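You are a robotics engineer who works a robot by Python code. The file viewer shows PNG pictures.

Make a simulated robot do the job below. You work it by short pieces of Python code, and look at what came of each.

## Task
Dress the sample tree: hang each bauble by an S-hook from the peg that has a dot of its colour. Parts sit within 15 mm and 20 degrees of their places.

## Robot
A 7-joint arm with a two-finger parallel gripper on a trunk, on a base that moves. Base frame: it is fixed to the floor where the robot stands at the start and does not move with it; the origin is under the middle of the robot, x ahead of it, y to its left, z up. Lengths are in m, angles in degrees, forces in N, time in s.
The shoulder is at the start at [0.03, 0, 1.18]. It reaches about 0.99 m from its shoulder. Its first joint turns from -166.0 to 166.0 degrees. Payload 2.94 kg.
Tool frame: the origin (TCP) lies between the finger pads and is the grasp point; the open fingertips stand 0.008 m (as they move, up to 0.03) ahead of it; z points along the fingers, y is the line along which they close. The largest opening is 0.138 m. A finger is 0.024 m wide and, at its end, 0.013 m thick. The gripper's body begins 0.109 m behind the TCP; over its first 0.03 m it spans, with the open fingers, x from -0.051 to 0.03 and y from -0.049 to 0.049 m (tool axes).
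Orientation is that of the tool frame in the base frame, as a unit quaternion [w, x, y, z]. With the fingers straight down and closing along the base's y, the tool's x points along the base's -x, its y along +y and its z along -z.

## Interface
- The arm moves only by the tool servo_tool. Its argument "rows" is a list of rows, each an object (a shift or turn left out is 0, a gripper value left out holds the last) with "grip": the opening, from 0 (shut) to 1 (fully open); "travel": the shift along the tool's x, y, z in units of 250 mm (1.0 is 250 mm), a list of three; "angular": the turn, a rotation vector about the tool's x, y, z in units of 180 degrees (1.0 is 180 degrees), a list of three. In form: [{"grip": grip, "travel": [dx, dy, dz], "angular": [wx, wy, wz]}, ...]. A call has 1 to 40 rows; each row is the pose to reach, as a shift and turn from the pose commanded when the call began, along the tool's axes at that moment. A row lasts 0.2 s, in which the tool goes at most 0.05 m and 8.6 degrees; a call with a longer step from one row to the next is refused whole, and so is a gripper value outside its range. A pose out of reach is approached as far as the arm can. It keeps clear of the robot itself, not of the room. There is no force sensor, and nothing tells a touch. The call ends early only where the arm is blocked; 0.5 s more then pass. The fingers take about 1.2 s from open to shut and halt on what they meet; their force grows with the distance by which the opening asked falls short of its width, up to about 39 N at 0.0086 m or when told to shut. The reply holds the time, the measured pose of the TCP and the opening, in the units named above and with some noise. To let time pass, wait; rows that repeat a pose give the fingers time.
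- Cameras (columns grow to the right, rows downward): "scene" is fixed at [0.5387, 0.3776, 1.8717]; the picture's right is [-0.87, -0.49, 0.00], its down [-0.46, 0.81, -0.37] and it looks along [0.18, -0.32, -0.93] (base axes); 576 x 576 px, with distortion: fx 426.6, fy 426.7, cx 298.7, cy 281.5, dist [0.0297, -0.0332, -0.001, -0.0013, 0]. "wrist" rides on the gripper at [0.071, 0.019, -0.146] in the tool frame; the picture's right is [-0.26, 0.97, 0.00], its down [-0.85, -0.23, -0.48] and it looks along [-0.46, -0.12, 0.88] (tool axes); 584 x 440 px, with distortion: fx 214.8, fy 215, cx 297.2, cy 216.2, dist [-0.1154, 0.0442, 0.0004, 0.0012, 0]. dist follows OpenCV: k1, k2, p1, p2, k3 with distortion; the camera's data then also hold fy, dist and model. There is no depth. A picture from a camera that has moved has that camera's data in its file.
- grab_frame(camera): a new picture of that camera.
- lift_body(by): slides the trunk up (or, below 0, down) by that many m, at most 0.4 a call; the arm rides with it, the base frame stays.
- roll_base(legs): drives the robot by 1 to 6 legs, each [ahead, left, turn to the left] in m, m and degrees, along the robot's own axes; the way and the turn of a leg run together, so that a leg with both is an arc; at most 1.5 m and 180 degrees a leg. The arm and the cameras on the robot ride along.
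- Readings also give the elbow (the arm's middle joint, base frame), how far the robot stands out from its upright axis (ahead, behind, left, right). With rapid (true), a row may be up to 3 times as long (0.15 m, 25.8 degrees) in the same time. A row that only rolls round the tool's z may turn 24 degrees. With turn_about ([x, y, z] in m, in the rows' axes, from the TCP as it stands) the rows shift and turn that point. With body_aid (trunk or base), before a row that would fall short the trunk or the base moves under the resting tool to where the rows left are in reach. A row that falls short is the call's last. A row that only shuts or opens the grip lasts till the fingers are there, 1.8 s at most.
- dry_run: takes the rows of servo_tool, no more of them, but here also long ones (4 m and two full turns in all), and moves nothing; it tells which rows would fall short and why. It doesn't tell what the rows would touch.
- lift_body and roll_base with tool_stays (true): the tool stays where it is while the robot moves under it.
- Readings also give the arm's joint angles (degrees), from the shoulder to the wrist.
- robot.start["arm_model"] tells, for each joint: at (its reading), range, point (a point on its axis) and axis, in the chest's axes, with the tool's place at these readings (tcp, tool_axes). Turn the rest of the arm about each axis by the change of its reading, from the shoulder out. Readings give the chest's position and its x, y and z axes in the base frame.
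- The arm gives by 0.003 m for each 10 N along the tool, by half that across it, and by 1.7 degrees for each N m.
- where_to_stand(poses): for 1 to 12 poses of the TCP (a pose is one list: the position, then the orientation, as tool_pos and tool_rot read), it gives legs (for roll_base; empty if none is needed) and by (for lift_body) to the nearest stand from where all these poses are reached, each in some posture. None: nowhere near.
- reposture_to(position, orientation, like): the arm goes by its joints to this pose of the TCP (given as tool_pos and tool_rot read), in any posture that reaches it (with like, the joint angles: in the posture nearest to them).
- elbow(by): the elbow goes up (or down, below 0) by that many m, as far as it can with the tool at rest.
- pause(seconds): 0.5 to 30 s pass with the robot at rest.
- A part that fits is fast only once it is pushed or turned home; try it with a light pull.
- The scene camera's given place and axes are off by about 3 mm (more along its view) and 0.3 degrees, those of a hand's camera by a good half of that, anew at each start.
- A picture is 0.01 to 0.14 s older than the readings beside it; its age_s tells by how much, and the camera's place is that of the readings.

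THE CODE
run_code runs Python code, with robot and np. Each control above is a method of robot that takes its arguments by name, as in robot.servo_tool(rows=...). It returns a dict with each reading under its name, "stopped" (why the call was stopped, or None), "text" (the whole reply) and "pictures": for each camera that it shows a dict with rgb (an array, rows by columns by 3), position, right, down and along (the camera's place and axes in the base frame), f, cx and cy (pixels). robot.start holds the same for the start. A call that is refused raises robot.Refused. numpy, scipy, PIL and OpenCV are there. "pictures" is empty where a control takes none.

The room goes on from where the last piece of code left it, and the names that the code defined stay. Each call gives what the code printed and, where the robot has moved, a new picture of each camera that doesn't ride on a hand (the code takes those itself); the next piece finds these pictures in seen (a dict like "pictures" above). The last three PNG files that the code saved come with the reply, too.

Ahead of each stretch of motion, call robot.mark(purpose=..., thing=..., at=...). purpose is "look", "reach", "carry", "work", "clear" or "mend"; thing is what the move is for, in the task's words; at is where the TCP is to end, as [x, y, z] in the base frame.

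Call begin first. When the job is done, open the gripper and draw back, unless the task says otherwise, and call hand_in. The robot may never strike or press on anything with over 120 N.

Request:
begin()

```text
The code runs in /workdir/runs/start0.
time: 0.0
tool_pos: [0.405, 0.0083, 1.2757]
tool_rot: [0.001, 0.0, 1.0, 0.0]
width: 0.1379
joint angles: [-6.1, -1.6, -4.5, 96.1, -0.1, 85.5, 1.5]
elbow: [0.0524, 0.0003, 1.5427]
trunk travel left (down, up): [-0.4, 0.054]
robot x, y, heading: [0.0023, 0.0014, -0.3]
stands out: [0.457, 0.283, 0.283, 0.283]
chest position: [0.0004, 0.0003, 1.1799]
chest axes: [[1.0, 0.0, 0.0], [0.0, 1.0, 0.0], [0.0, 0.0, 1.0]]
at 0 s; pictures: scene
```

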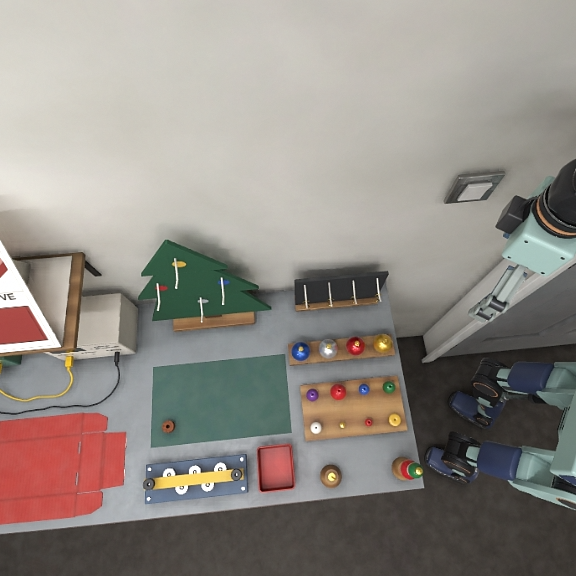

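```python
import pprint, cv2
from PIL import Image
s=robot.start
for k,v in s.items():
    if k=='pictures':
        for c,p in v.items():
            print(c,{kk:(vv if kk!='rgb' else vv.shape) for kk,vv in p.items()})
    else: print(k, v)
r=robot.grab_frame(camera='scene'); S0=r['pictures']['scene']
r=robot.grab_frame(camera='wrist'); W0=r['pictures']['wrist']
print({kk:(vv if kk!='rgb' else vv.shape) for kk,vv in W0.items()})
def crop(p,box,sc,name):
    a=p['rgb'] if isinstance(p,dict) else p
    im=Image.fromarray(np.asarray(a).astype(np.uint8)).crop(box)
    im=im.resize((int(im.width*sc),int(im.height*sc)),Image.BICUBIC); im.save(name)
crop(S0,(125,225,285,345),7,'a.png')
crop(S0,(275,255,425,455),6,'b.png')
crop(W0,(0,0,584,440),2,'c.png')
```

```text
stopped None
text time: 0.0
tool_pos: [0.405, 0.0083, 1.2757]
tool_rot: [0.001, 0.0, 1.0, 0.0]
width: 0.1379
joint angles: [-6.1, -1.6, -4.5, 96.1, -0.1, 85.5, 1.5]
elbow: [0.0524, 0.0003, 1.5427]
trunk travel left (down, up): [-0.4, 0.054]
robot x, y, heading: [0.0023, 0.0014, -0.3]
stands out: [0.457, 0.283, 0.283, 0.283]
chest position: [0.0004, 0.0003, 1.1799]
chest axes: [[1.0, 0.0, 0.0], [0.0, 1.0, 0.0], [0.0, 0.0, 1.0]]
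time 0.0
tool_pos [0.405, 0.0083, 1.2757]
tool_rot [0.001, 0.0, 1.0, 0.0]
width 0.1379
joint angles [-6.1, -1.6, -4.5, 96.1, -0.1, 85.5, 1.5]
elbow [0.0524, 0.0003, 1.5427]
trunk travel left (down, up) [-0.4, 0.054]
robot x, y, heading [0.0023, 0.0014, -0.3]
stands out [0.457, 0.283, 0.283, 0.283]
chest position [0.0004, 0.0003, 1.1799]
chest axes [[1.0, 0.0, 0.0], [0.0, 1.0, 0.0], [0.0, 0.0, 1.0]]
scene {'position': array([0.5387, 0.3776, 1.8717]), 'right': array([-0.8702, -0.4926,  0.    ]), 'down': array([-0.4581,  0.8092, -0.368 ]), 'along': array([ 0.1813, -0.3202, -0.9298]), 'f': 426.6, 'cx': 298.7, 'cy': 281.5, 'fy': 426.7, 'dist': array([ 0.0297, -0.0332, -0.001 , -0.0013,  0.    ]), 'model': 'radial', 'age_s': 0.092, 'rgb': (576, 576, 3)}
wrist {'position': array([0.335 , 0.027 , 1.4224]), 'right': array([ 2.618e-01,  9.651e-01, -8.000e-04]), 'down': array([ 0.8487, -0.2299,  0.4762]), 'along': array([ 0.4595, -0.1254, -0.8793]), 'f': 214.8, 'cx': 297.2, 'cy': 216.2, 'fy': 215.0, 'dist': array([-0.1154,  0.0442,  0.0004,  0.0012,  0.    ]), 'model': 'radial', 'age_s': 0.089, 'rgb': (440, 584, 3)}
arm_model {'at': [-6.05, -1.59, -4.55, 96.11, -0.14, 85.48, 1.51], 'range': [[-164.0, 164.0], [-84.0, 118.0], [-147.0, 147.0], [2.0, 147.0], [-164.0, 164.0], [-115.0, 115.0], [-172.0, 172.0]], 'point': [[0.03, 0.0, -0.14], [0.03, 0.0, 0.0], [0.027, -0.0003, 0.108], [0.0542, -0.0002, 0.3608], [0.1685, 0.0028, 0.3861], [0.4057, 0.0091, 0.3673], [0.4057, 0.009, 0.2973]], 'axis': [[0.0, 0.0, -1.0], [-0.1054, 0.9944, 0.0], [-0.0276, -0.0029, 0.9996], [-0.0263, 0.9997, 0.0022], [0.9965, 0.0264, -0.0789], [-0.0265, 0.9996, -0.0003], [0.0, -0.0003, -1.0]], 'slides': [False, False, False, False, False, False, False], 'tcp': [0.4057, 0.009, 0.0953], 'tool_axes': [[-1.0, 0.0, 0.0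], [0.0, 1.0, -0.0003], [0.0, -0.0003, -1.0]]}
{'position': array([0.335 , 0.027 , 1.4224]), 'right': array([ 2.618e-01,  9.651e-01, -8.000e-04]), 'down': array([ 0.8487, -0.2299,  0.4762]), 'along': array([ 0.4595, -0.1254, -0.8793]), 'f': 214.8, 'cx': 297.2, 'cy': 216.2, 'fy': 215.0, 'dist': array([-0.1154,  0.0442,  0.0004,  0.0012,  0.    ]), 'model': 'radial', 'age_s': 0.089, 'rgb': (440, 584, 3)}
at 0 s; pictures: a.png, b.png, c.png
```

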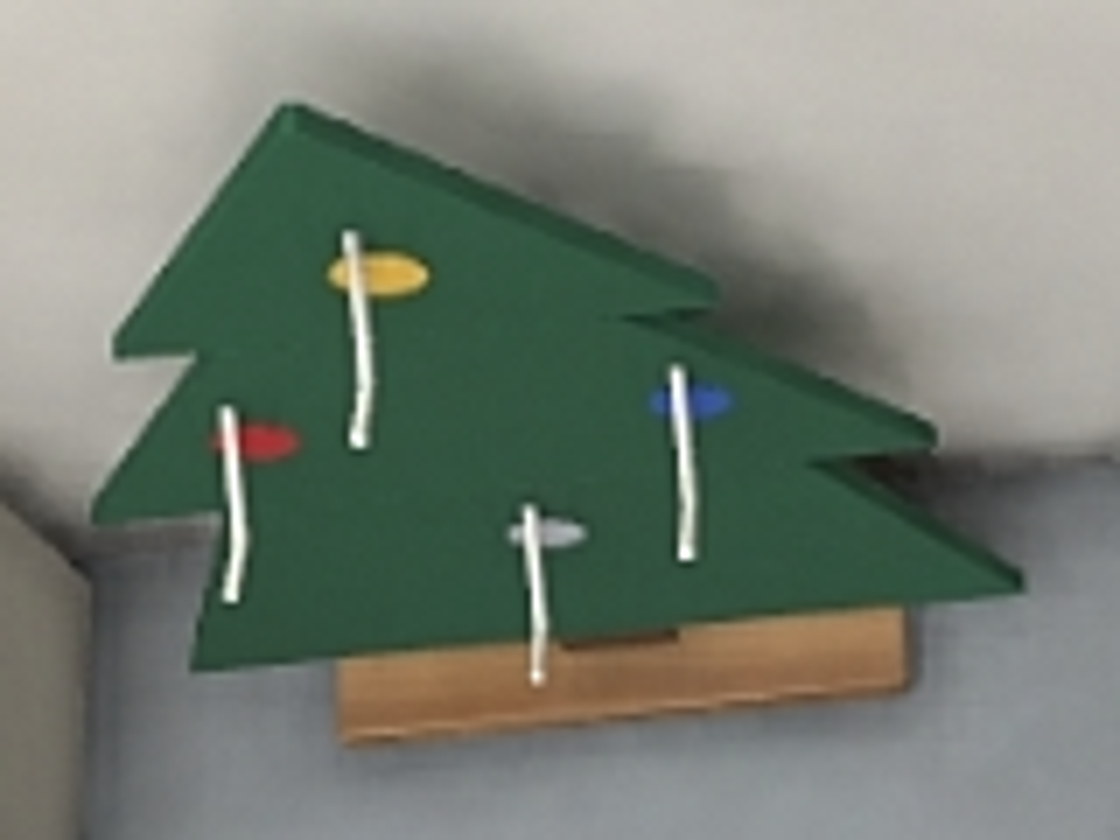

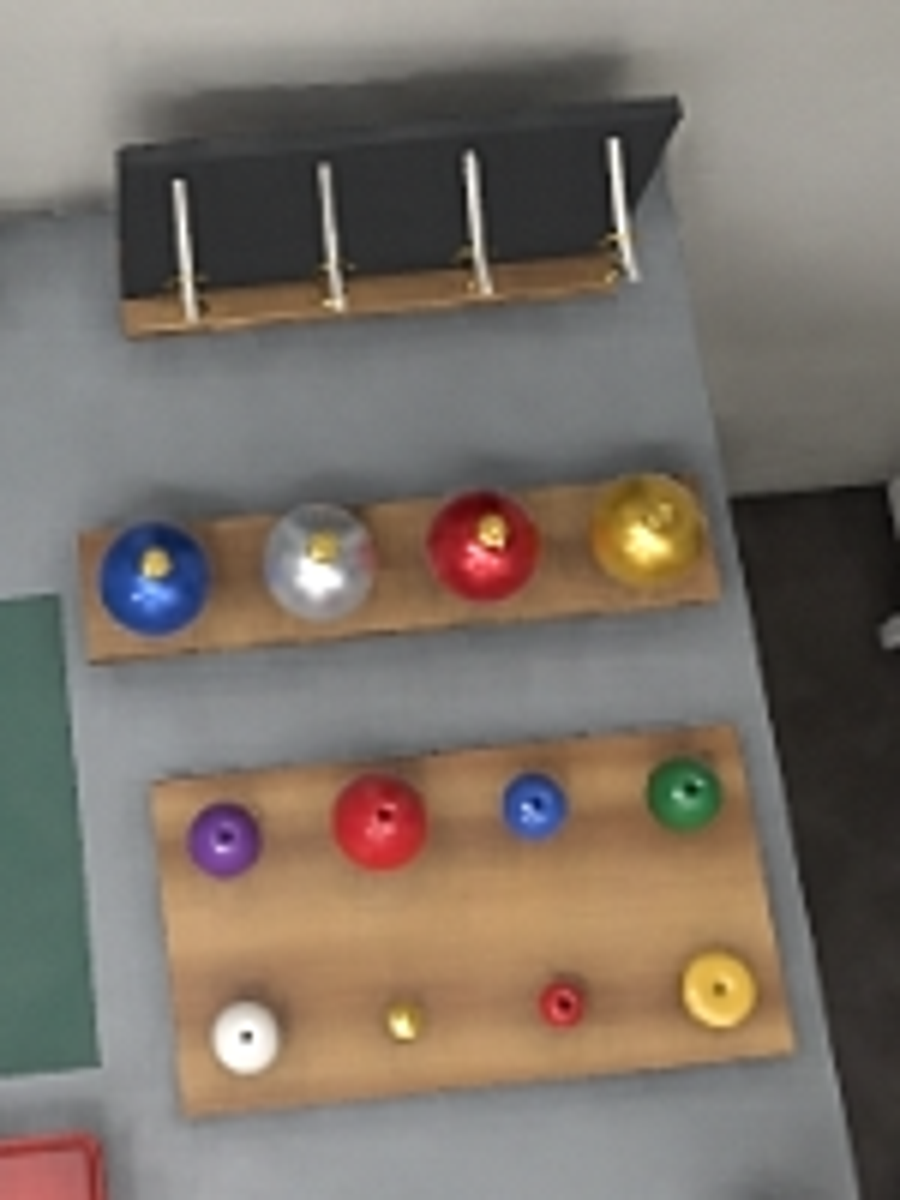

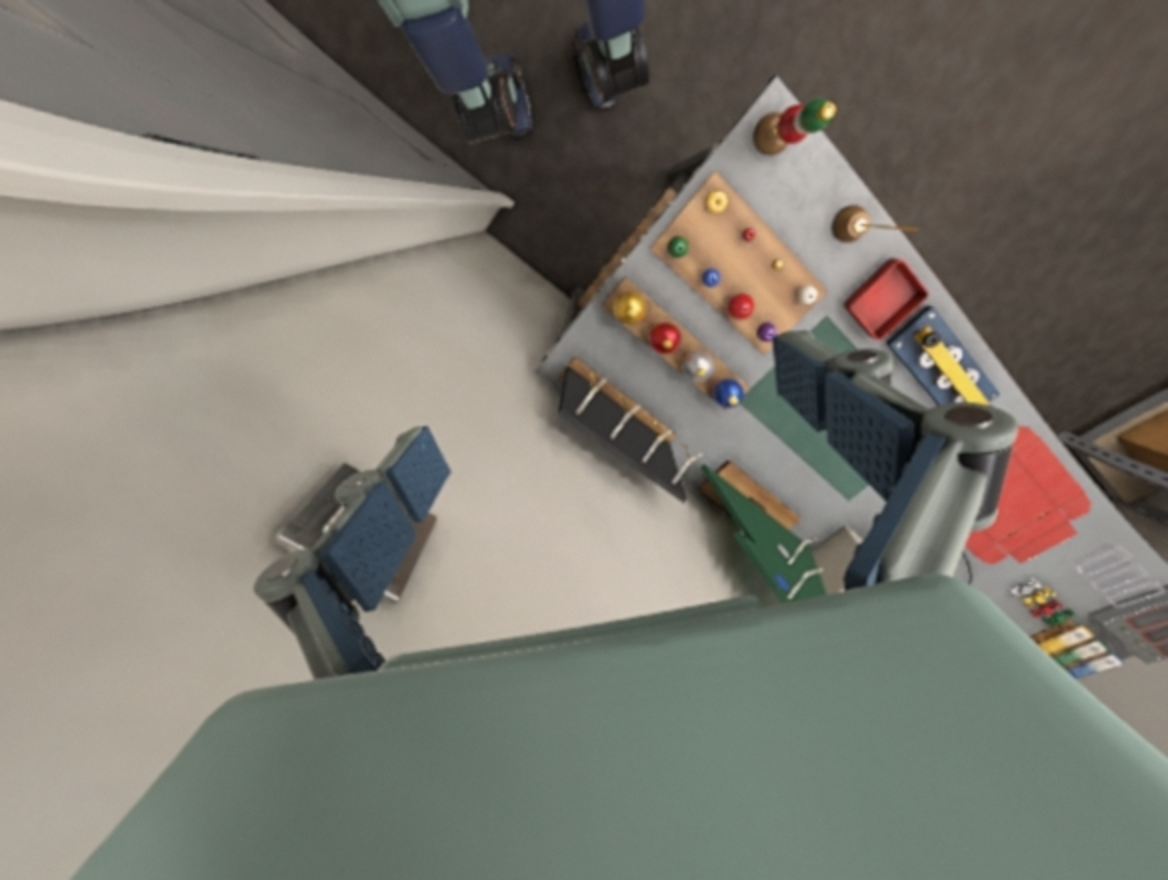

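```python
from scipy.spatial.transform import Rotation as Rot, Slerp
from scipy.optimize import least_squares
np.set_printoptions(precision=4,suppress=True,linewidth=150)
def grab(cam,n=1):
    ps=[];rs=[]
    for i in range(n):
        r=robot.grab_frame(camera=cam); ps.append(r['pictures'][cam]); rs.append(r)
    p=dict(ps[0])
    p['rgb']=np.mean([q['rgb'].astype(float) for q in ps],0)
    for k in ['position','right','down','along']:
        p[k]=np.mean([q[k] for q in ps],0)
    if 'tool_pos' in rs[0]:
        p['tool_pos']=np.mean([q['tool_pos'] for q in rs],0); p['tool_rot']=rs[0]['tool_rot']
    return p
def Kof(p): return np.array([[p['f'],0,p['cx']],[0,p['fy'],p['cy']],[0,0,1.]])
def Rof(p):
    M=np.array([p['right'],p['down'],p['along']]); u,s_,vt=np.linalg.svd(M); return u@vt
def proj(p,X):
    X=np.atleast_2d(np.array(X,float)); c=(X-p['position'])@Rof(p).T
    x=c[:,0]/c[:,2]; y=c[:,1]/c[:,2]; k1,k2,p1,p2,k3=p['dist']; r2=x*x+y*y
    d=1+k1*r2+k2*r2*r2+k3*r2**3
    xd=x*d+2*p1*x*y+p2*(r2+2*x*x); yd=y*d+p1*(r2+2*y*y)+2*p2*x*y
    return np.stack([p['f']*xd+p['cx'],p['fy']*yd+p['cy']],1)
def ray(p,uv):
    u=cv2.undistortPointsIter(np.array(uv,float).reshape(1,1,2),Kof(p),np.array(p['dist']),None,None,(3,100,1e-10)).ravel()
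    d=Rof(p).T@np.array([u[0],u[1],1]); return d/np.linalg.norm(d)
def onz(p,uv,z):
    d=ray(p,uv); return p['position']+d*(z-p['position'][2])/d[2]
def onplane(p,uv,p0,n):
    d=ray(p,uv); return p['position']+d*np.dot(np.array(p0)-p['position'],n)/np.dot(d,n)
def tri(obs):
    A=np.zeros((3,3));b=np.zeros(3)
    for p,uv in obs:
        d=ray(p,uv);M=np.eye(3)-np.outer(d,d);A+=M;b+=M@p['position']
    X=np.linalg.solve(A,b)
    f=lambda X:np.concatenate([proj(p,X)[0]-uv for p,uv in obs])
    r=least_squares(f,X); return r.x,r.fun
from PIL import ImageDraw
def crop(p,box,sc,name,pts=None,lines=None,gain=1.0,gamma=1.0,step=10):
    a=p['rgb'] if isinstance(p,dict) else p
    a=np.clip(255*(np.clip(a*gain,0,255)/255.)**gamma,0,255)
    x0,y0,x1,y1=box
    sub=a[y0:y1,x0:x1].astype(np.float32)
    big=cv2.resize(sub,None,fx=sc,fy=sc,interpolation=cv2.INTER_CUBIC)
    im=Image.fromarray(np.clip(big,0,255).astype(np.uint8)); d=ImageDraw.Draw(im)
    T=lambda u,v:((u-x0+.5)*sc-.5,(v-y0+.5)*sc-.5)
    for u in range(-(-x0//step)*step,x1,step):
        X,_=T(u,0); d.line([X,0,X,7],fill=(255,0,255)); d.text((X+2,7),str(u),fill=(255,0,255))
    for v in range(-(-y0//step)*step,y1,step):
        _,Y=T(0,v); d.line([0,Y,7,Y],fill=(255,0,255)); d.text((8,Y-5),str(v),fill=(255,0,255))
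    if pts is not None:
        for u,v in pts:
            X,Y=T(u,v); d.ellipse([X-2,Y-2,X+2,Y+2],outline=(0,255,255))
    if lines is not None:
        for L in lines:
            d.line([T(u,v) for u,v in L],fill=(0,255,255),width=1)
    im.save(name)
def unc(box,sc,X,Y): return np.array([(X+.5)/sc-.5+box[0],(Y+.5)/sc-.5+box[1]])
S0=grab('scene',12); W0=grab('wrist',12)
print(S0.keys())
crop(S0,(285,262,405,372),10,'a.png')
crop(W0,(265,130,385,255),9,'b.png')
crop(W0,(340,220,440,310),10,'c.png')
```

```text
dict_keys(['position', 'right', 'down', 'along', 'f', 'cx', 'cy', 'fy', 'dist', 'model', 'age_s', 'rgb'])
at 0 s; pictures: a.png, b.png, c.png
```

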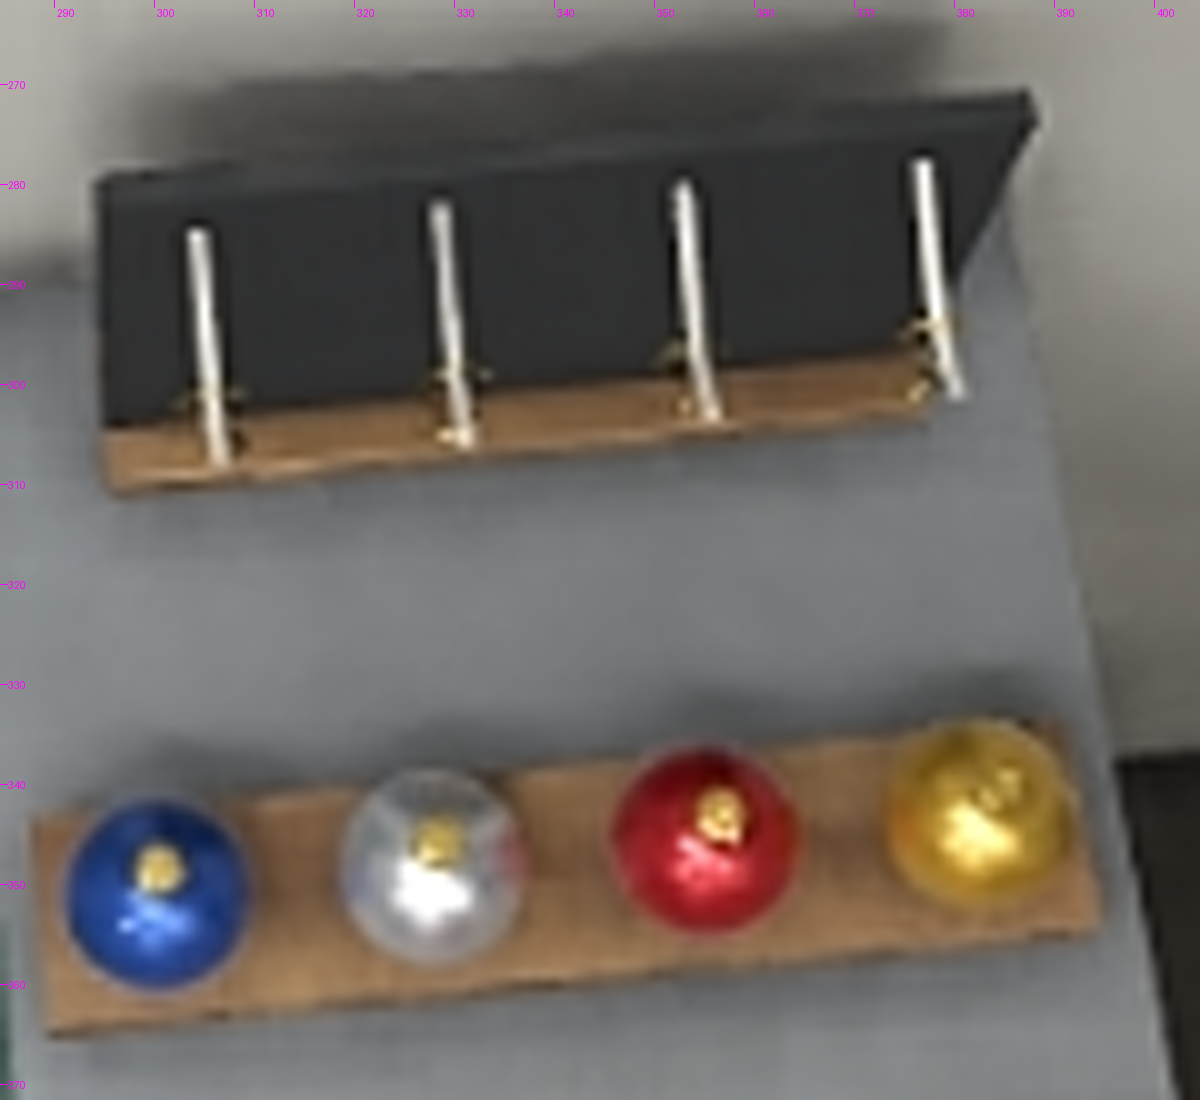

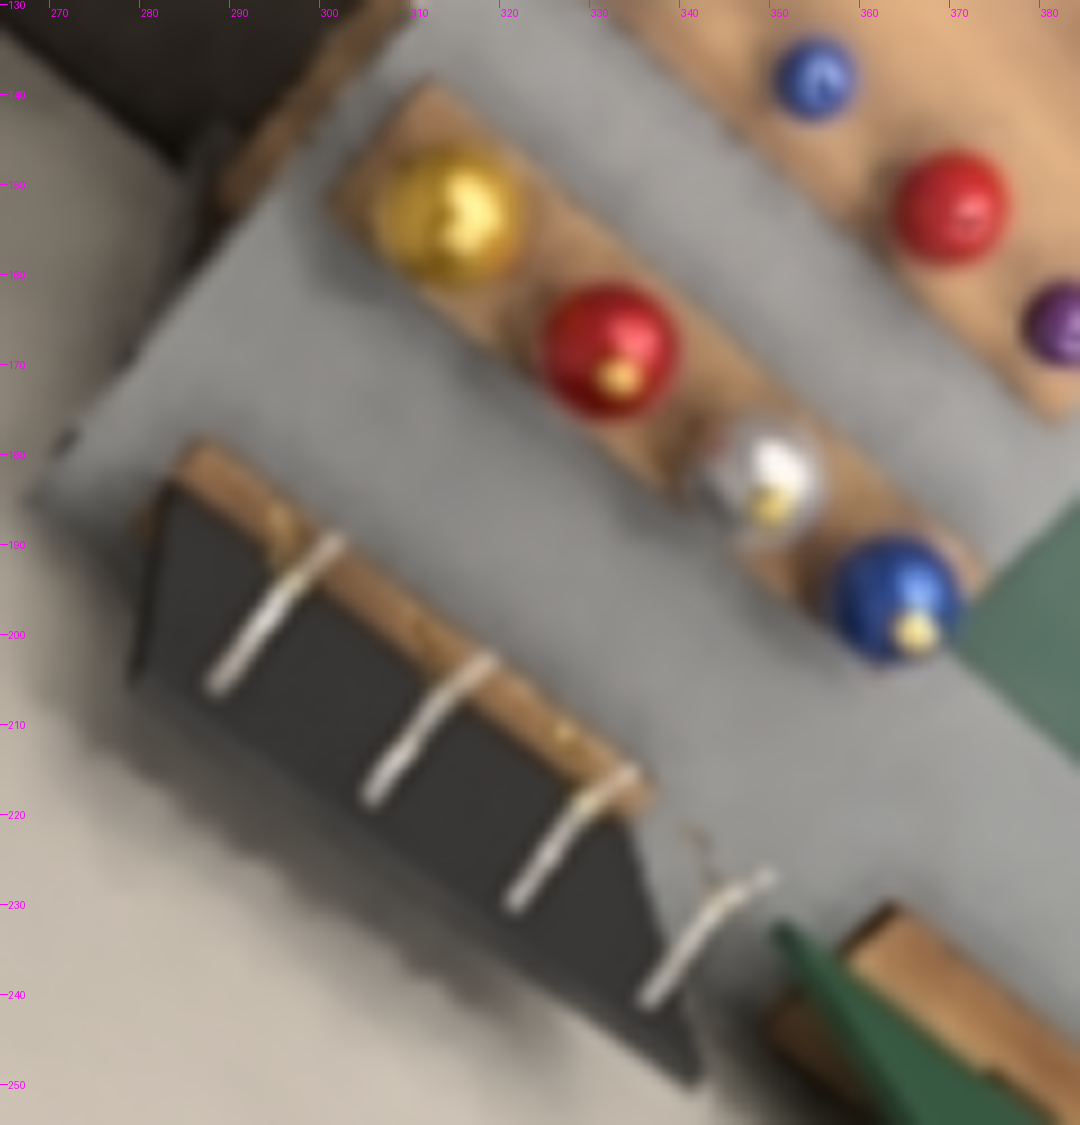

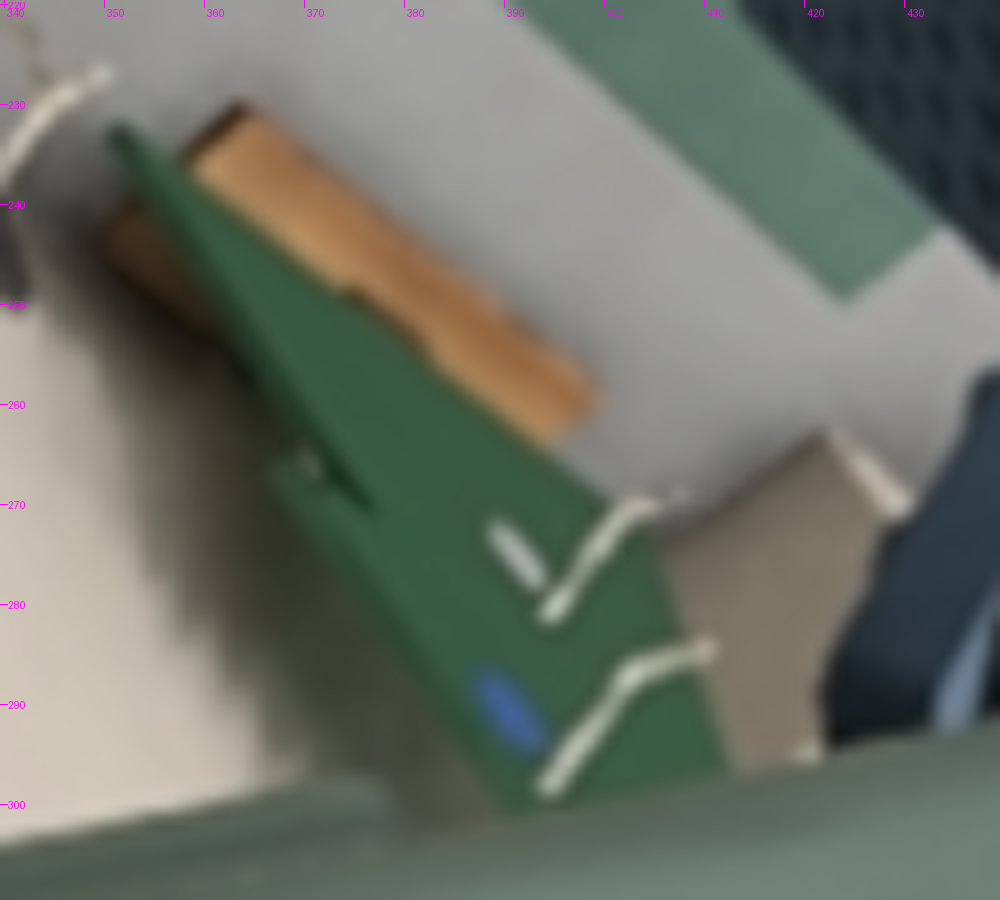

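```python
A=lambda X,Y:unc((285,262),10,X,Y); B=lambda X,Y:unc((265,130),9,X,Y); C=lambda X,Y:unc((340,220),10,X,Y)
T0=lambda X,Y:unc((125,225),7,X,Y)
pairs={
'blue':(A(157,893),B(896,600)),'silver':(A(432,866),B(760,478)),'red':(A(706,841),B(609,351)),'gold':(A(980,814),B(449,214)),
'bluecap':(A(158,868),B(914,631)),'silvercap':(A(436,841),B(768,506)),'redcap':(A(720,815),B(620,378)),
'r0root':(A(198,232),B(648,1000)),'r0tip':(A(220,462),B(768,876)),
'r1root':(A(440,205),B(514,903)),'r1tip':(A(464,442),B(632,772)),
'r2root':(A(683,185),B(372,796)),'r2tip':(A(712,418),B(488,659)),
'r3root':(A(922,162),B(217,686)),'r3tip':(A(956,393),B(336,541)),
'rackTL':(A(100,180),B(695,1088)),'rackTR':(A(1030,93),B(130,685)),
'rackbaseL':(A(110,490),B(655,795)),'rackbaseR':(A(930,410),B(205,440)),
'tblue_root':(T0(676,370),C(548,788)),'tblue_tip':(T0(686,553),C(708,650)),
'tsil_root':(T0(529,510),C(550,613)),'tsil_tip':(T0(537,678),C(682,495)),
'treecornerR':(T0(1022,585),C(118,125)),'treebaseR':(T0(908,680),C(245,108)),'treebaseL':(T0(342,740),C(600,392)),
'tablecorner':(np.array([423.5,487.5]),np.array([777/2,76/2])),
'mat':(np.array([152.5,366.5]),C(845,303)),
}
P={}
for k,(a,b) in pairs.items():
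    X,e=tri([(S0,a),(W0,b)]);P[k]=X;print(k,X,e.round(1))
```

```text
blue [0.6538 0.1669 0.7817] [-0.1 -0.4  0.3 -0.5]
silver [0.5952 0.1257 0.7815] [-0.1 -0.4  0.2 -0.5]
red [0.537  0.0838 0.7792] [-0.2 -0.7  0.4 -0.7]
gold [0.4782 0.0417 0.7778] [-0.3 -0.7  0.4 -0.8]
bluecap [0.654  0.1661 0.8078] [-0.1 -0.5  0.3 -0.6]
silvercap [0.5967 0.124  0.8027] [-0.2 -0.6  0.4 -0.7]
redcap [0.5373 0.0834 0.8079] [-0.3 -0.9  0.5 -0.9]
r0root [0.7115 0.0447 0.9066] [-0.  -0.5  0.4 -0.5]
r0tip [0.6798 0.0907 0.8987] [-0.1 -0.7  0.5 -0.7]
r1root [0.6635 0.01   0.9074] [-0.  -0.5  0.3 -0.4]
r1tip [0.632  0.0561 0.8965] [-0.2 -1.   0.7 -1. ]
r2root [ 0.6145 -0.0237  0.9077] [-0.  -0.5  0.3 -0.4]
r2tip [0.5828 0.0212 0.8967] [-0.2 -1.   0.6 -1. ]
r3root [ 0.5668 -0.0586  0.9067] [-0.1 -0.7  0.4 -0.6]
r3tip [ 0.5345 -0.0132  0.8973] [-0.2 -1.   0.6 -1. ]
rackTL [0.7343 0.0523 0.9279] [-0.  -0.4  0.3 -0.4]
rackTR [ 0.5514 -0.0792  0.9257] [-0.  -0.7  0.5 -0.6]
rackbaseL [0.7228 0.0706 0.7579] [-0.1 -0.9  0.6 -0.9]
rackbaseR [ 0.5376 -0.0596  0.7602] [-0.1 -0.8  0.5 -0.8]
tblue_root [0.8503 0.1609 1.0334] [-0.  -0.5  0.4 -0.5]
tblue_tip [0.8179 0.207  1.0262] [-0.  -0.4  0.3 -0.4]
tsil_root [0.9045 0.2001 0.9274] [-0.  -0.4  0.4 -0.5]
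tsil_tip [0.8716 0.2462 0.9207] [-0.1 -0.5  0.4 -0.5]
treecornerR [0.7793 0.1058 0.7835] [-0.1 -0.4  0.3 -0.4]
treebaseR [0.8028 0.1549 0.7586] [-0.  -0.1  0.1 -0.1]
treebaseL [0.9778 0.2816 0.76  ] [-0.  -0.1  0.1 -0.1]
tablecorner [0.2396 0.3007 0.736 ] [-0.5 -0.4  0.  -0.6]
mat [0.9722 0.3872 0.7483] [ 0.   0.1 -0.1  0.1]
at 0 s; pictures: none, as the robot has not moved
```

```python
th=np.radians(35.6)
U=np.array([np.cos(th),np.sin(th),0]); N=np.array([-np.sin(th),np.cos(th),0]); Z=np.array([0,0,1.])
RT=np.array([U,N,Z]).T
tf=lambda X:np.array(X)@RT      # base -> table (u,n,z)
bf=lambda x:np.array(x)@RT.T    # table -> base
for k,v in P.items(): print(k,tf(v))
def ortho(p,z,ur,nr,res):
    us=np.arange(ur[1],ur[0],-res); ns=np.arange(nr[0],nr[1],res)
    uu,nn=np.meshgrid(us,ns); X=bf(np.stack([uu.ravel(),nn.ravel(),np.full(uu.size,z)],1))
    uv=proj(p,X).astype(np.float32); c=(X-p['position'])@Rof(p).T
    bad=(c[:,2]<0.01)|(np.hypot(c[:,0],c[:,1])>2.0*c[:,2]); uv[bad]=-10
    im=cv2.remap(p['rgb'].astype(np.float32),uv[:,0].reshape(uu.shape),uv[:,1].reshape(uu.shape),cv2.INTER_CUBIC)
    im=Image.fromarray(np.clip(255*(np.clip(im,0,255)/255)**0.7,0,255).astype(np.uint8)); d=ImageDraw.Draw(im)
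    for u in np.arange(np.ceil(ur[0]*5)/5,ur[1],0.2):
        d.text(((ur[1]-u)/res,0),'|%.1f'%u,fill=(255,0,255))
    for n in np.arange(np.ceil(nr[0]*5)/5,nr[1],0.2):
        d.text((0,(n-nr[0])/res-5),'-%.1f'%n,fill=(255,0,255))
    return im
ortho(W0,0,(-0.8,2.6),(-0.6,2.0),0.003).save('a.png')
crop(W0,(365,25,485,145),8,'b.png'); crop(S0,(305,440,435,500),8,'c.png')
```

```text
blue [ 0.6287 -0.2449  0.7817]
silver [ 0.5572 -0.2443  0.7815]
red [ 0.4854 -0.2445  0.7792]
gold [ 0.4131 -0.2445  0.7778]
bluecap [ 0.6285 -0.2457  0.8078]
silvercap [ 0.5574 -0.2465  0.8027]
redcap [ 0.4855 -0.245   0.8079]
r0root [ 0.6046 -0.3779  0.9066]
r0tip [ 0.6055 -0.322   0.8987]
r1root [ 0.5453 -0.3781  0.9074]
r1tip [ 0.5465 -0.3223  0.8965]
r2root [ 0.4859 -0.377   0.9077]
r2tip [ 0.4863 -0.322   0.8967]
r3root [ 0.4267 -0.3776  0.9067]
r3tip [ 0.4269 -0.3219  0.8973]
rackTL [ 0.6275 -0.385   0.9279]
rackTR [ 0.4023 -0.3854  0.9257]
rackbaseL [ 0.6288 -0.3634  0.7579]
rackbaseR [ 0.4024 -0.3614  0.7602]
tblue_root [ 0.785  -0.3642  1.0334]
tblue_tip [ 0.7855 -0.3078  1.0262]
tsil_root [ 0.8519 -0.3638  0.9274]
tsil_tip [ 0.852  -0.3072  0.9207]
treecornerR [ 0.6952 -0.3676  0.7835]
treebaseR [ 0.7429 -0.3414  0.7586]
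treebaseL [ 0.9589 -0.3402  0.76  ]
tablecorner [0.3699 0.105  0.736 ]
mat [ 1.0159 -0.2511  0.7483]
at 0 s; pictures: a.png, b.png, c.png
```

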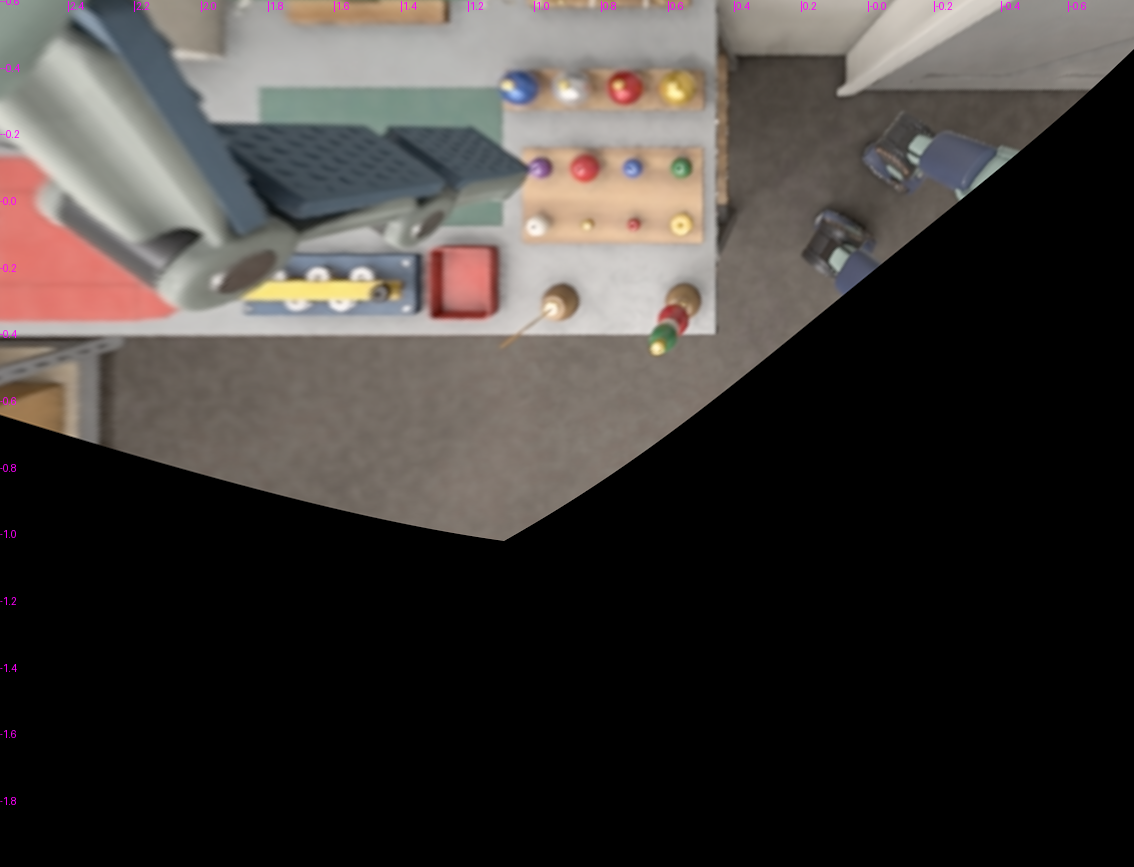

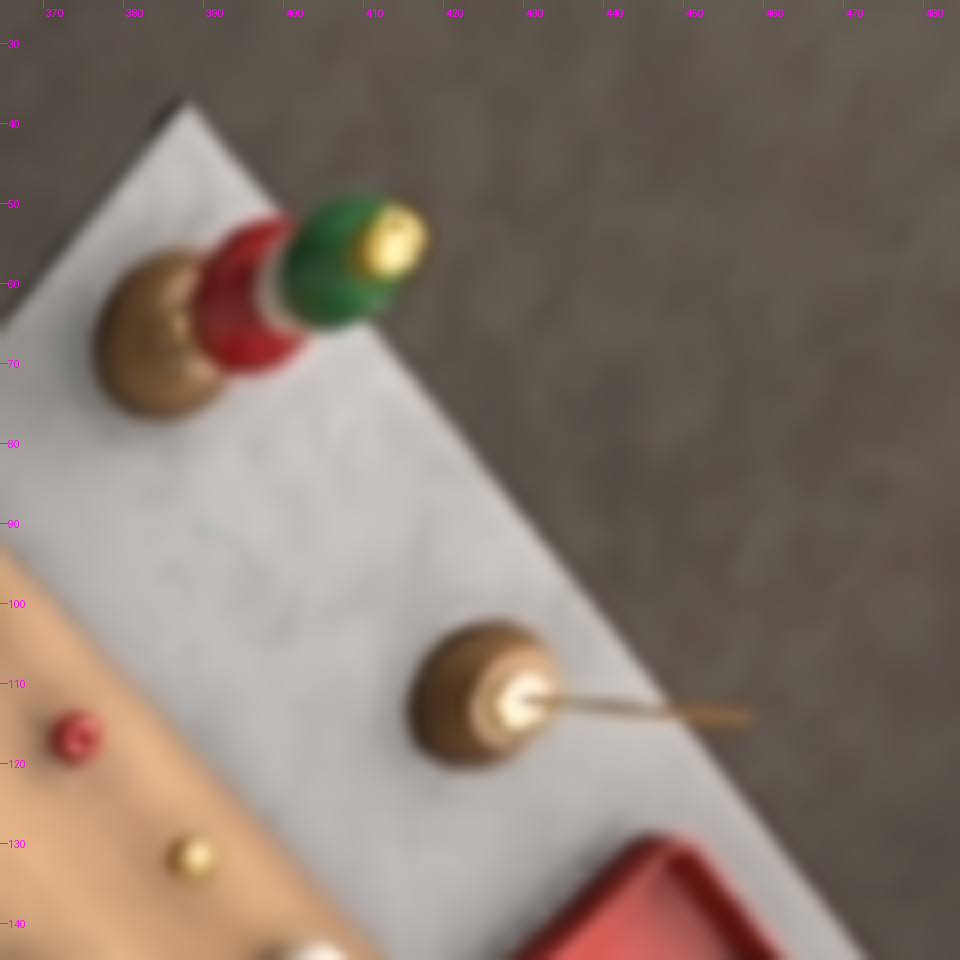

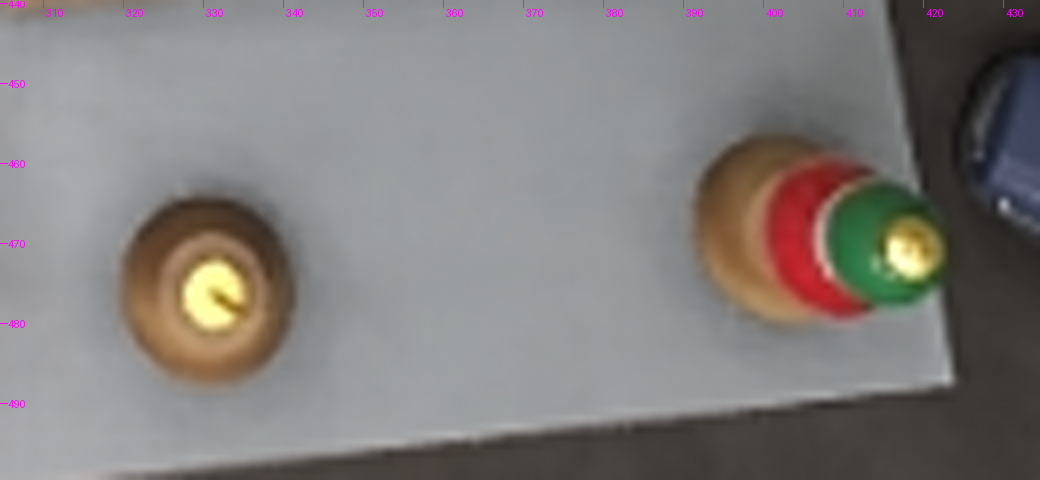

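```python
B2=lambda X,Y:unc((365,25),8,X,Y); C2=lambda X,Y:unc((305,440),8,X,Y)
for k,(a,b) in {'rodtop':(C2(245,312),B2(752,716)),'rodbase':(C2(212,294),B2(525,700)),'stacktop':(C2(914,247),B2(397,238)),
   'hook1bot':(A(450,436),B(565,733)),'hook3bot':(A(915,393),B(278,515))}.items():
    X,e=tri([(S0,a),(W0,b)]);P[k]=X;print(k,tf(X),e.round(1))
for k,(r_,t_) in {'gold':((350,236),(358,441)),'red':((227,411),(231,596)),'blue':((676,370),(686,553)),'silver':((529,510),(537,678))}.items():
    print(k,tf(onplane(S0,T0(*r_),bf([0,-0.364,0]),N)),tf(onplane(S0,T0(*t_),bf([0,-0.3075,0]),N)))
for k,uv in {'top':(290,120),'L1':(115,355),'L2':(95,520),'L3':(193,668),'R1':(718,303),'R2':(935,447)}.items():
    print(k,tf(onplane(S0,T0(*uv),bf([0,-0.366,0]),N)))
AM=robot.start['arm_model']
q0=np.array(AM['at']); JP=np.array(AM['point']); JA=np.array(AM['axis']); JR=np.array(AM['range'])
def fk(q,full=False):
    R=np.eye(3);t=np.zeros(3);pts=[]
    for i in range(7):
        pts.append(R@JP[i]+t)
        Ri=Rot.from_rotvec(JA[i]/np.linalg.norm(JA[i])*np.radians(q[i]-q0[i])).as_matrix()
        t=R@(JP[i]-Ri@JP[i])+t;R=R@Ri
    p=R@np.array(AM['tcp'])+t; Rt=R@np.array(AM['tool_axes']).T
    return (p,Rt,np.array(pts)) if full else (p,Rt)
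def Rtool(pitch,yaw=0,roll=0):
    # z toward the wall, pitched down; x up (camera on top)
    z=-N*np.cos(np.radians(pitch))-Z*np.sin(np.radians(pitch)); y=-U; x=np.cross(y,z)
    R=np.array([x,y,z]).T
    return Rot.from_rotvec(Z*np.radians(yaw)).as_matrix()@R@Rot.from_rotvec([0,0,np.radians(roll)]).as_matrix()
def quat(R):
    q=Rot.from_matrix(R).as_quat(); return [q[3],q[0],q[1],q[2]]
def Rq(q): return Rot.from_quat([q[1],q[2],q[3],q[0]]).as_matrix()
print(Rtool(30))
poses=[list(bf(x))+quat(Rtool(20)) for x in [(0.427,-0.335,0.86),(0.41,-0.245,0.85),(0.93,-0.33,1.01),(0.87,-0.33,1.09),(0.85,-0.33,0.9)]]
r=robot.where_to_stand(poses=poses); print(r['text'])
```

```text
rodtop [0.588  0.0545 0.8964] [ 0.  0. -0.  0.]
rodbase [0.5887 0.0557 0.7744] [-0.2 -0.3  0.1 -0.4]
stacktop [0.4132 0.0569 0.8965] [-0.4 -0.3  0.  -0.5]
hook1bot [ 0.544  -0.3406  0.8452] [-0.1 -0.9  0.6 -0.9]
hook3bot [ 0.4228 -0.3433  0.8361] [-0.2 -1.2  0.8 -1.2]
gold [ 0.853  -0.364   1.1436] [ 0.8527 -0.3075  1.1373]
red [ 0.9192 -0.364   1.0332] [ 0.9192 -0.3075  1.0268]
blue [ 0.7853 -0.364   1.0312] [ 0.7858 -0.3075  1.0244]
silver [ 0.8526 -0.364   0.9239] [ 0.8528 -0.3075  0.9161]
top [ 0.8506 -0.366   1.2073]
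L1 [ 0.9375 -0.366   1.0771]
L2 [ 0.9874 -0.366   0.949 ]
L3 [ 1.0072 -0.366   0.7865]
R1 [ 0.766 -0.366  1.073]
R2 [ 0.7147 -0.366   0.9399]
[[ 0.2911 -0.8131  0.5041]
 [-0.4066 -0.5821 -0.7042]
 [ 0.866   0.     -0.5   ]]
legs: [[0.225, 0.6, 0.0]]
by: -0.1
at 0 s; pictures: scene
```

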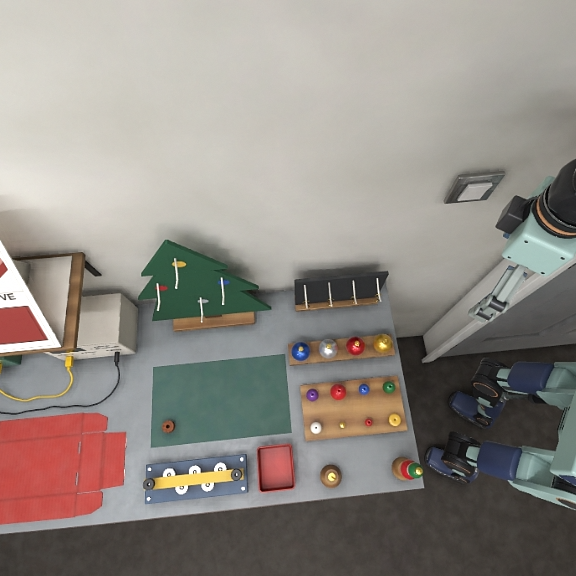

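```python
def Rtool(pitch,yaw=0,roll=0):
    # z toward the wall, pitched down; x down (camera below), y along +u
    z=-N*np.cos(np.radians(pitch))-Z*np.sin(np.radians(pitch)); y=U; x=np.cross(y,z)
    R=np.array([x,y,z]).T
    return Rot.from_rotvec(Z*np.radians(yaw)).as_matrix()@R@Rot.from_rotvec([0,0,np.radians(roll)]).as_matrix()
def ik(p,R,qi,w=0.002):
    def f(q):
        pp,RR=fk(q); return np.concatenate([(pp-p)*10,Rot.from_matrix(RR@R.T).as_rotvec()*2,w*np.radians(q-qi)])
    r=least_squares(f,qi,bounds=(JR[:,0],JR[:,1])); return r.x,np.linalg.norm(r.fun[:6])
def sim(stand,zc,way):
    hb=th-np.pi/2; Rb=Rot.from_rotvec([0,0,hb]).as_matrix(); c=bf([stand[0],stand[1],zc])
    q=q0.copy(); p,R=fk(q)
    for x,pit in way:
        p1=Rb.T@(bf(x)-c); R1=Rb.T@Rtool(pit); sl=Slerp([0,1],Rot.from_matrix([R,R1]))
        for s in np.linspace(0,1,9)[1:]:
            q,e=ik(p+(p1-p)*s,sl(s).as_matrix(),q)
        p,R=p1,R1; pts=fk(q,True)[2]
        print(x,q.round(0),round(e,3),'elbow',tf(Rb@pts[3]+c).round(2))
way=[((0.546,-0.34,0.87),35),((0.557,-0.245,0.85),35),((0.852,-0.33,0.89),35),((0.92,-0.33,1.0),35),((0.427,-0.34,0.87),35),((0.413,-0.245,0.85),35),((0.852,-0.33,1.11),35)]
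for st,zc in [((0.64,0.44),1.18),((0.55,0.43),1.18)]:
    print(st,zc); sim(st,zc,way)
ortho(S0,0,(-0.8,1.8),(-0.6,1.0),0.003).save('a.png')
```

```text
(0.64, 0.44) 1.18
(0.546, -0.34, 0.87) [ 24.  65.  19.  88.  -5. -24. -18.] 0.0 elbow [0.51 0.09 1.3 ]
(0.557, -0.245, 0.85) [ 27.  61.  19. 108.  -7. -39. -18.] 0.0 elbow [0.5  0.11 1.33]
(0.852, -0.33, 0.89) [-13.  63.  14.  84.  47. -32. -42.] 0.0 elbow [0.72 0.08 1.31]
(0.92, -0.33, 1.0) [-19.  54.  14.  80.  74. -31. -65.] 0.0 elbow [0.75 0.12 1.36]
(0.427, -0.34, 0.87) [ 46.  74.  38.  80.  -8. -13. -40.] 0.0 elbow [0.4  0.15 1.26]
(0.413, -0.245, 0.85) [ 58.  72.  40.  98. -15. -22. -41.] 0.0 elbow [0.35 0.21 1.27]
(0.852, -0.33, 1.11) [ -0.  43.  33.  86.  81. -34. -84.] 0.0 elbow [0.66 0.14 1.42]
(0.55, 0.43) 1.18
(0.546, -0.34, 0.87) [  2.  61.   2.  93.   0. -29.  -2.] 0.0 elbow [0.54 0.07 1.32]
(0.557, -0.245, 0.85) [  1.  58.   2. 111.   2. -44.  -2.] 0.0 elbow [0.55 0.08 1.34]
(0.852, -0.33, 0.89) [-35.  66.  -6.  75.  68. -24. -42.] 0.0 elbow [0.74 0.12 1.29]
(0.92, -0.33, 1.0) [-35.  59.   2.  68.  96. -30. -76.] 0.0 elbow [0.74 0.13 1.34]
(0.427, -0.34, 0.87) [ 30.  66.  24.  89.  -7. -23. -23.] 0.0 elbow [0.39 0.1  1.3 ]
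(0.413, -0.245, 0.85) [ 39.  63.  24. 107. -13. -36. -23.] 0.0 elbow [0.35 0.13 1.32]
(0.852, -0.33, 1.11) [-15.  46.  25.  78.  90. -37. -87.] 0.0 elbow [0.64 0.13 1.41]
at 0 s; pictures: a.png
```

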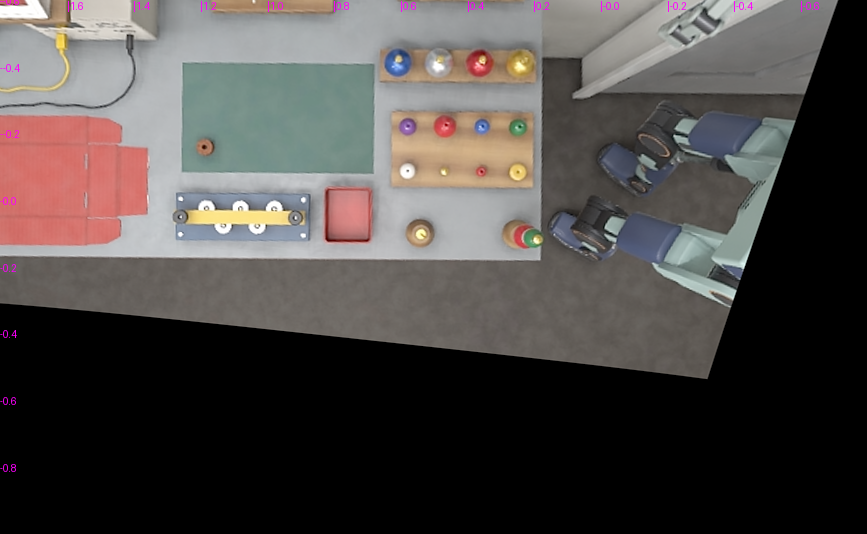

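```python
h0=np.radians(-0.3)-th; turn=-np.pi/2-h0
ch=np.array([0.20,0.44])-tf([0.0023,0.0014,0])[:2]
ang=np.arctan2(ch[1],ch[0])-turn/2-h0; L=np.linalg.norm(ch)*(turn/2)/np.sin(turn/2)
legs=[[float(L*np.cos(ang)),float(L*np.sin(ang)),float(np.degrees(turn))],[0,0.44,0]]
print(legs)
robot.mark(purpose='reach',thing='S-hook',at=[float(v) for v in bf([0.648,0.035,1.276])])
r=robot.roll_base(legs=legs); print(r['text'])
print(tf(r['tool_pos']),tf(r['chest position']))
W1=grab('wrist',8); crop(W1,(0,0,584,440),2,'a.png',step=50)
```

```text
[[-0.3138440342267655, 0.39025630326500643, -54.1], [0, 0.44, 0]]
time: 8.2
tool_pos: [0.5124, 0.4268, 1.2746]
tool_rot: [0.0, 0.448, 0.894, -0.001]
width: 0.1379
joint angles: [-6.1, -1.6, -4.5, 96.1, -0.2, 85.5, 1.5]
elbow: [0.293, 0.703, 1.5404]
trunk travel left (down, up): [-0.4, 0.054]
robot x, y, heading: [0.2638, 0.7468, -53.4]
stands out: [0.457, 0.283, 0.283, 0.283]
chest position: [0.2611, 0.7463, 1.1797]
chest axes: [[0.5996, -0.8003, 0.0], [0.8003, 0.5996, 0.0003], [-0.0002, -0.0002, 1.0]]
[0.6651 0.0488 1.2746] [0.6467 0.4548 1.1797]
at 8 s; pictures: scene, a.png
```

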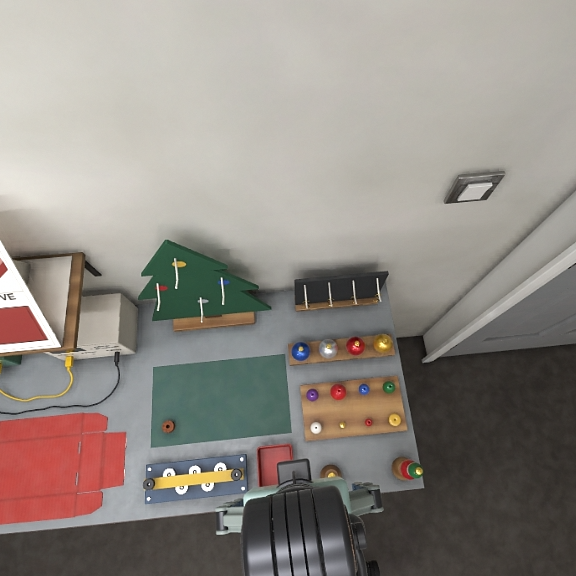

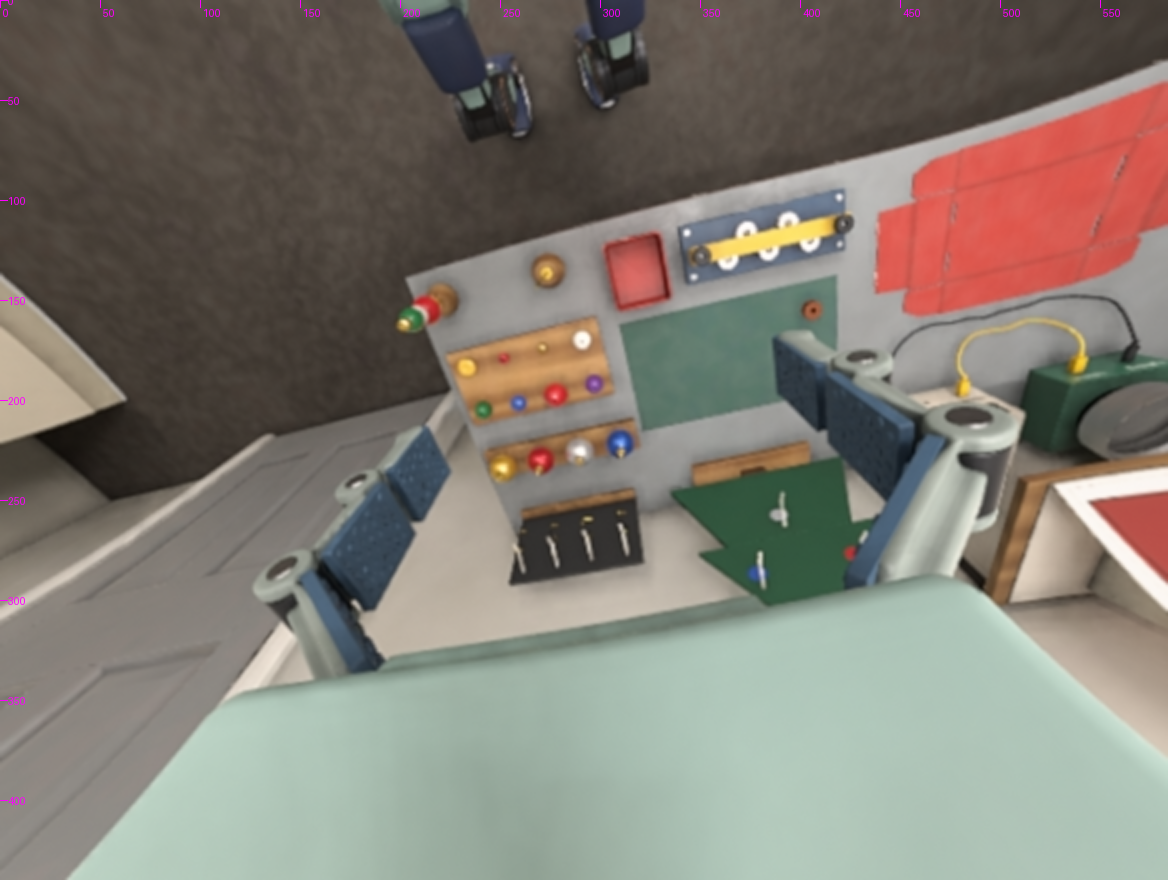

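```python
crop(W1,(235,200,435,305),6,'a.png',pts=proj(W1,np.array([P[k] for k in P])))
def state(n=8):
    rs=[robot.grab_frame(camera='wrist') for i in range(n)]
    p=np.mean([r['tool_pos'] for r in rs],0); R=Rot.from_matrix([Rq(r['tool_rot']) for r in rs]).mean().as_matrix()
    return p,R,rs
p,R,rs=state(); print(np.std([r['tool_pos'] for r in rs],0),[r['tool_rot'] for r in rs][:3],[r['pictures']['wrist']['position'] for r in rs][:3],[r['pictures']['wrist']['along'] for r in rs][:3])
def mkrows(p0,R0,poses):
    rows=[]
    for p,R,g in poses:
        row={'travel':[float(v) for v in R0.T@(p-p0)/0.25],'angular':[float(v) for v in Rot.from_matrix(R0.T@R).as_rotvec()/np.pi]}
        if g is not None: row['grip']=float(g)
        rows.append(row)
    return rows
def path(p0,R0,way,v=0.04,w=7.0,blend=0.03,g0=None,g1=None,vend=None,gspan=(0,1)):
    """way: list of (pos base, R). rounded corners, eased ends. v: m per row"""
    Ps=[p0]+[np.array(a) for a,b in way]; Rs=[R0]+[b for a,b in way]
    rv=[Rot.from_matrix(R@R0.T).as_rotvec() for R in Rs]
    k=v/np.radians(w)
    Q=[np.concatenate([p,r*k]) for p,r in zip(Ps,rv)]
    pts=[Q[0]]
    for i in range(1,len(Q)-1):
        a,b,c=Q[i-1],Q[i],Q[i+1]; la=np.linalg.norm(b-a); lc=np.linalg.norm(c-b)
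        bl=blend[i-1] if hasattr(blend,'__len__') else blend
        da=min(bl,la*0.5); dc=min(bl,lc*0.5)
        s=b+(a-b)*da/la; e=b+(c-b)*dc/lc
        for t in np.linspace(0,1,12): pts.append((1-t)**2*s+2*t*(1-t)*b+t*t*e)
    pts.append(Q[-1]); pts=np.array(pts)
    d=np.diff(pts,axis=0); ds=np.maximum(np.linalg.norm(d[:,:3],axis=1),np.linalg.norm(d[:,3:],axis=1))+1e-9
    S=np.concatenate([[0],np.cumsum(ds)]); Ltot=S[-1]
    ss=np.linspace(0,Ltot,2001)[1:]-Ltot/4000; acc=0.012
    ve=vend if vend else acc
    vel=np.minimum(v,np.minimum(np.sqrt(2*acc*ss),np.sqrt(2*ve*(Ltot-ss))))
    tt=np.concatenate([[0],np.cumsum(Ltot/2000/vel)]); n=max(1,int(np.ceil(tt[-1])))
    sq=np.interp(np.linspace(0,tt[-1],n+1)[1:],tt,np.linspace(0,Ltot,2001))
    out=[]
    for i,s in enumerate(sq):
        q=np.array([np.interp(s,S,pts[:,j]) for j in range(6)])
        g=None
        if g1 is not None:
            f=np.clip(((i+1)/n-gspan[0])/(gspan[1]-gspan[0]),0,1); g=g0+(g1-g0)*f
        out.append((q[:3],Rot.from_rotvec(q[3:]/k).as_matrix()@R0,g))
    return out
def show(r):
    R=Rq(r['tool_rot']); z=tf(R[:,2]); y=tf(R[:,1])
    print('t',r['time'],'stop',r['stopped'],'tcp',tf(r['tool_pos']),'pitch %.1f yaw %.1f ytilt %.1f'%(np.degrees(np.arcsin(-z[2])),np.degrees(np.arctan2(y[1],y[0])),np.degrees(np.arcsin(y[2]))),'w',r['width'],'q',r['joint angles'])
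po=path(p,R,[(bf([0.552,-0.19,0.945]),Rtool(35))],g0=1,g1=0.5)
rows=mkrows(p,R,po); print(len(rows)); print(robot.dry_run(rows=rows)['text'])
```

```text
Traceback (most recent call last):
  File "code8", line 7, in <module>
    p,R,rs=state(); print(np.std([r['tool_pos'] for r in rs],0),[r['tool_rot'] for r in rs][:3],[r['pictures']['wrist']['position'] for r in rs][:3],[r['pictures']['wrist']['along'] for r in rs][:3])
           ~~~~~^^
  File "code8", line 5, in state
    p=np.mean([r['tool_pos'] for r in rs],0); R=Rot.from_matrix([Rq(r['tool_rot']) for r in rs]).mean().as_matrix()
               ~^^^^^^^^^^^^
KeyError: 'tool_pos'
at 8 s; pictures: a.png
```

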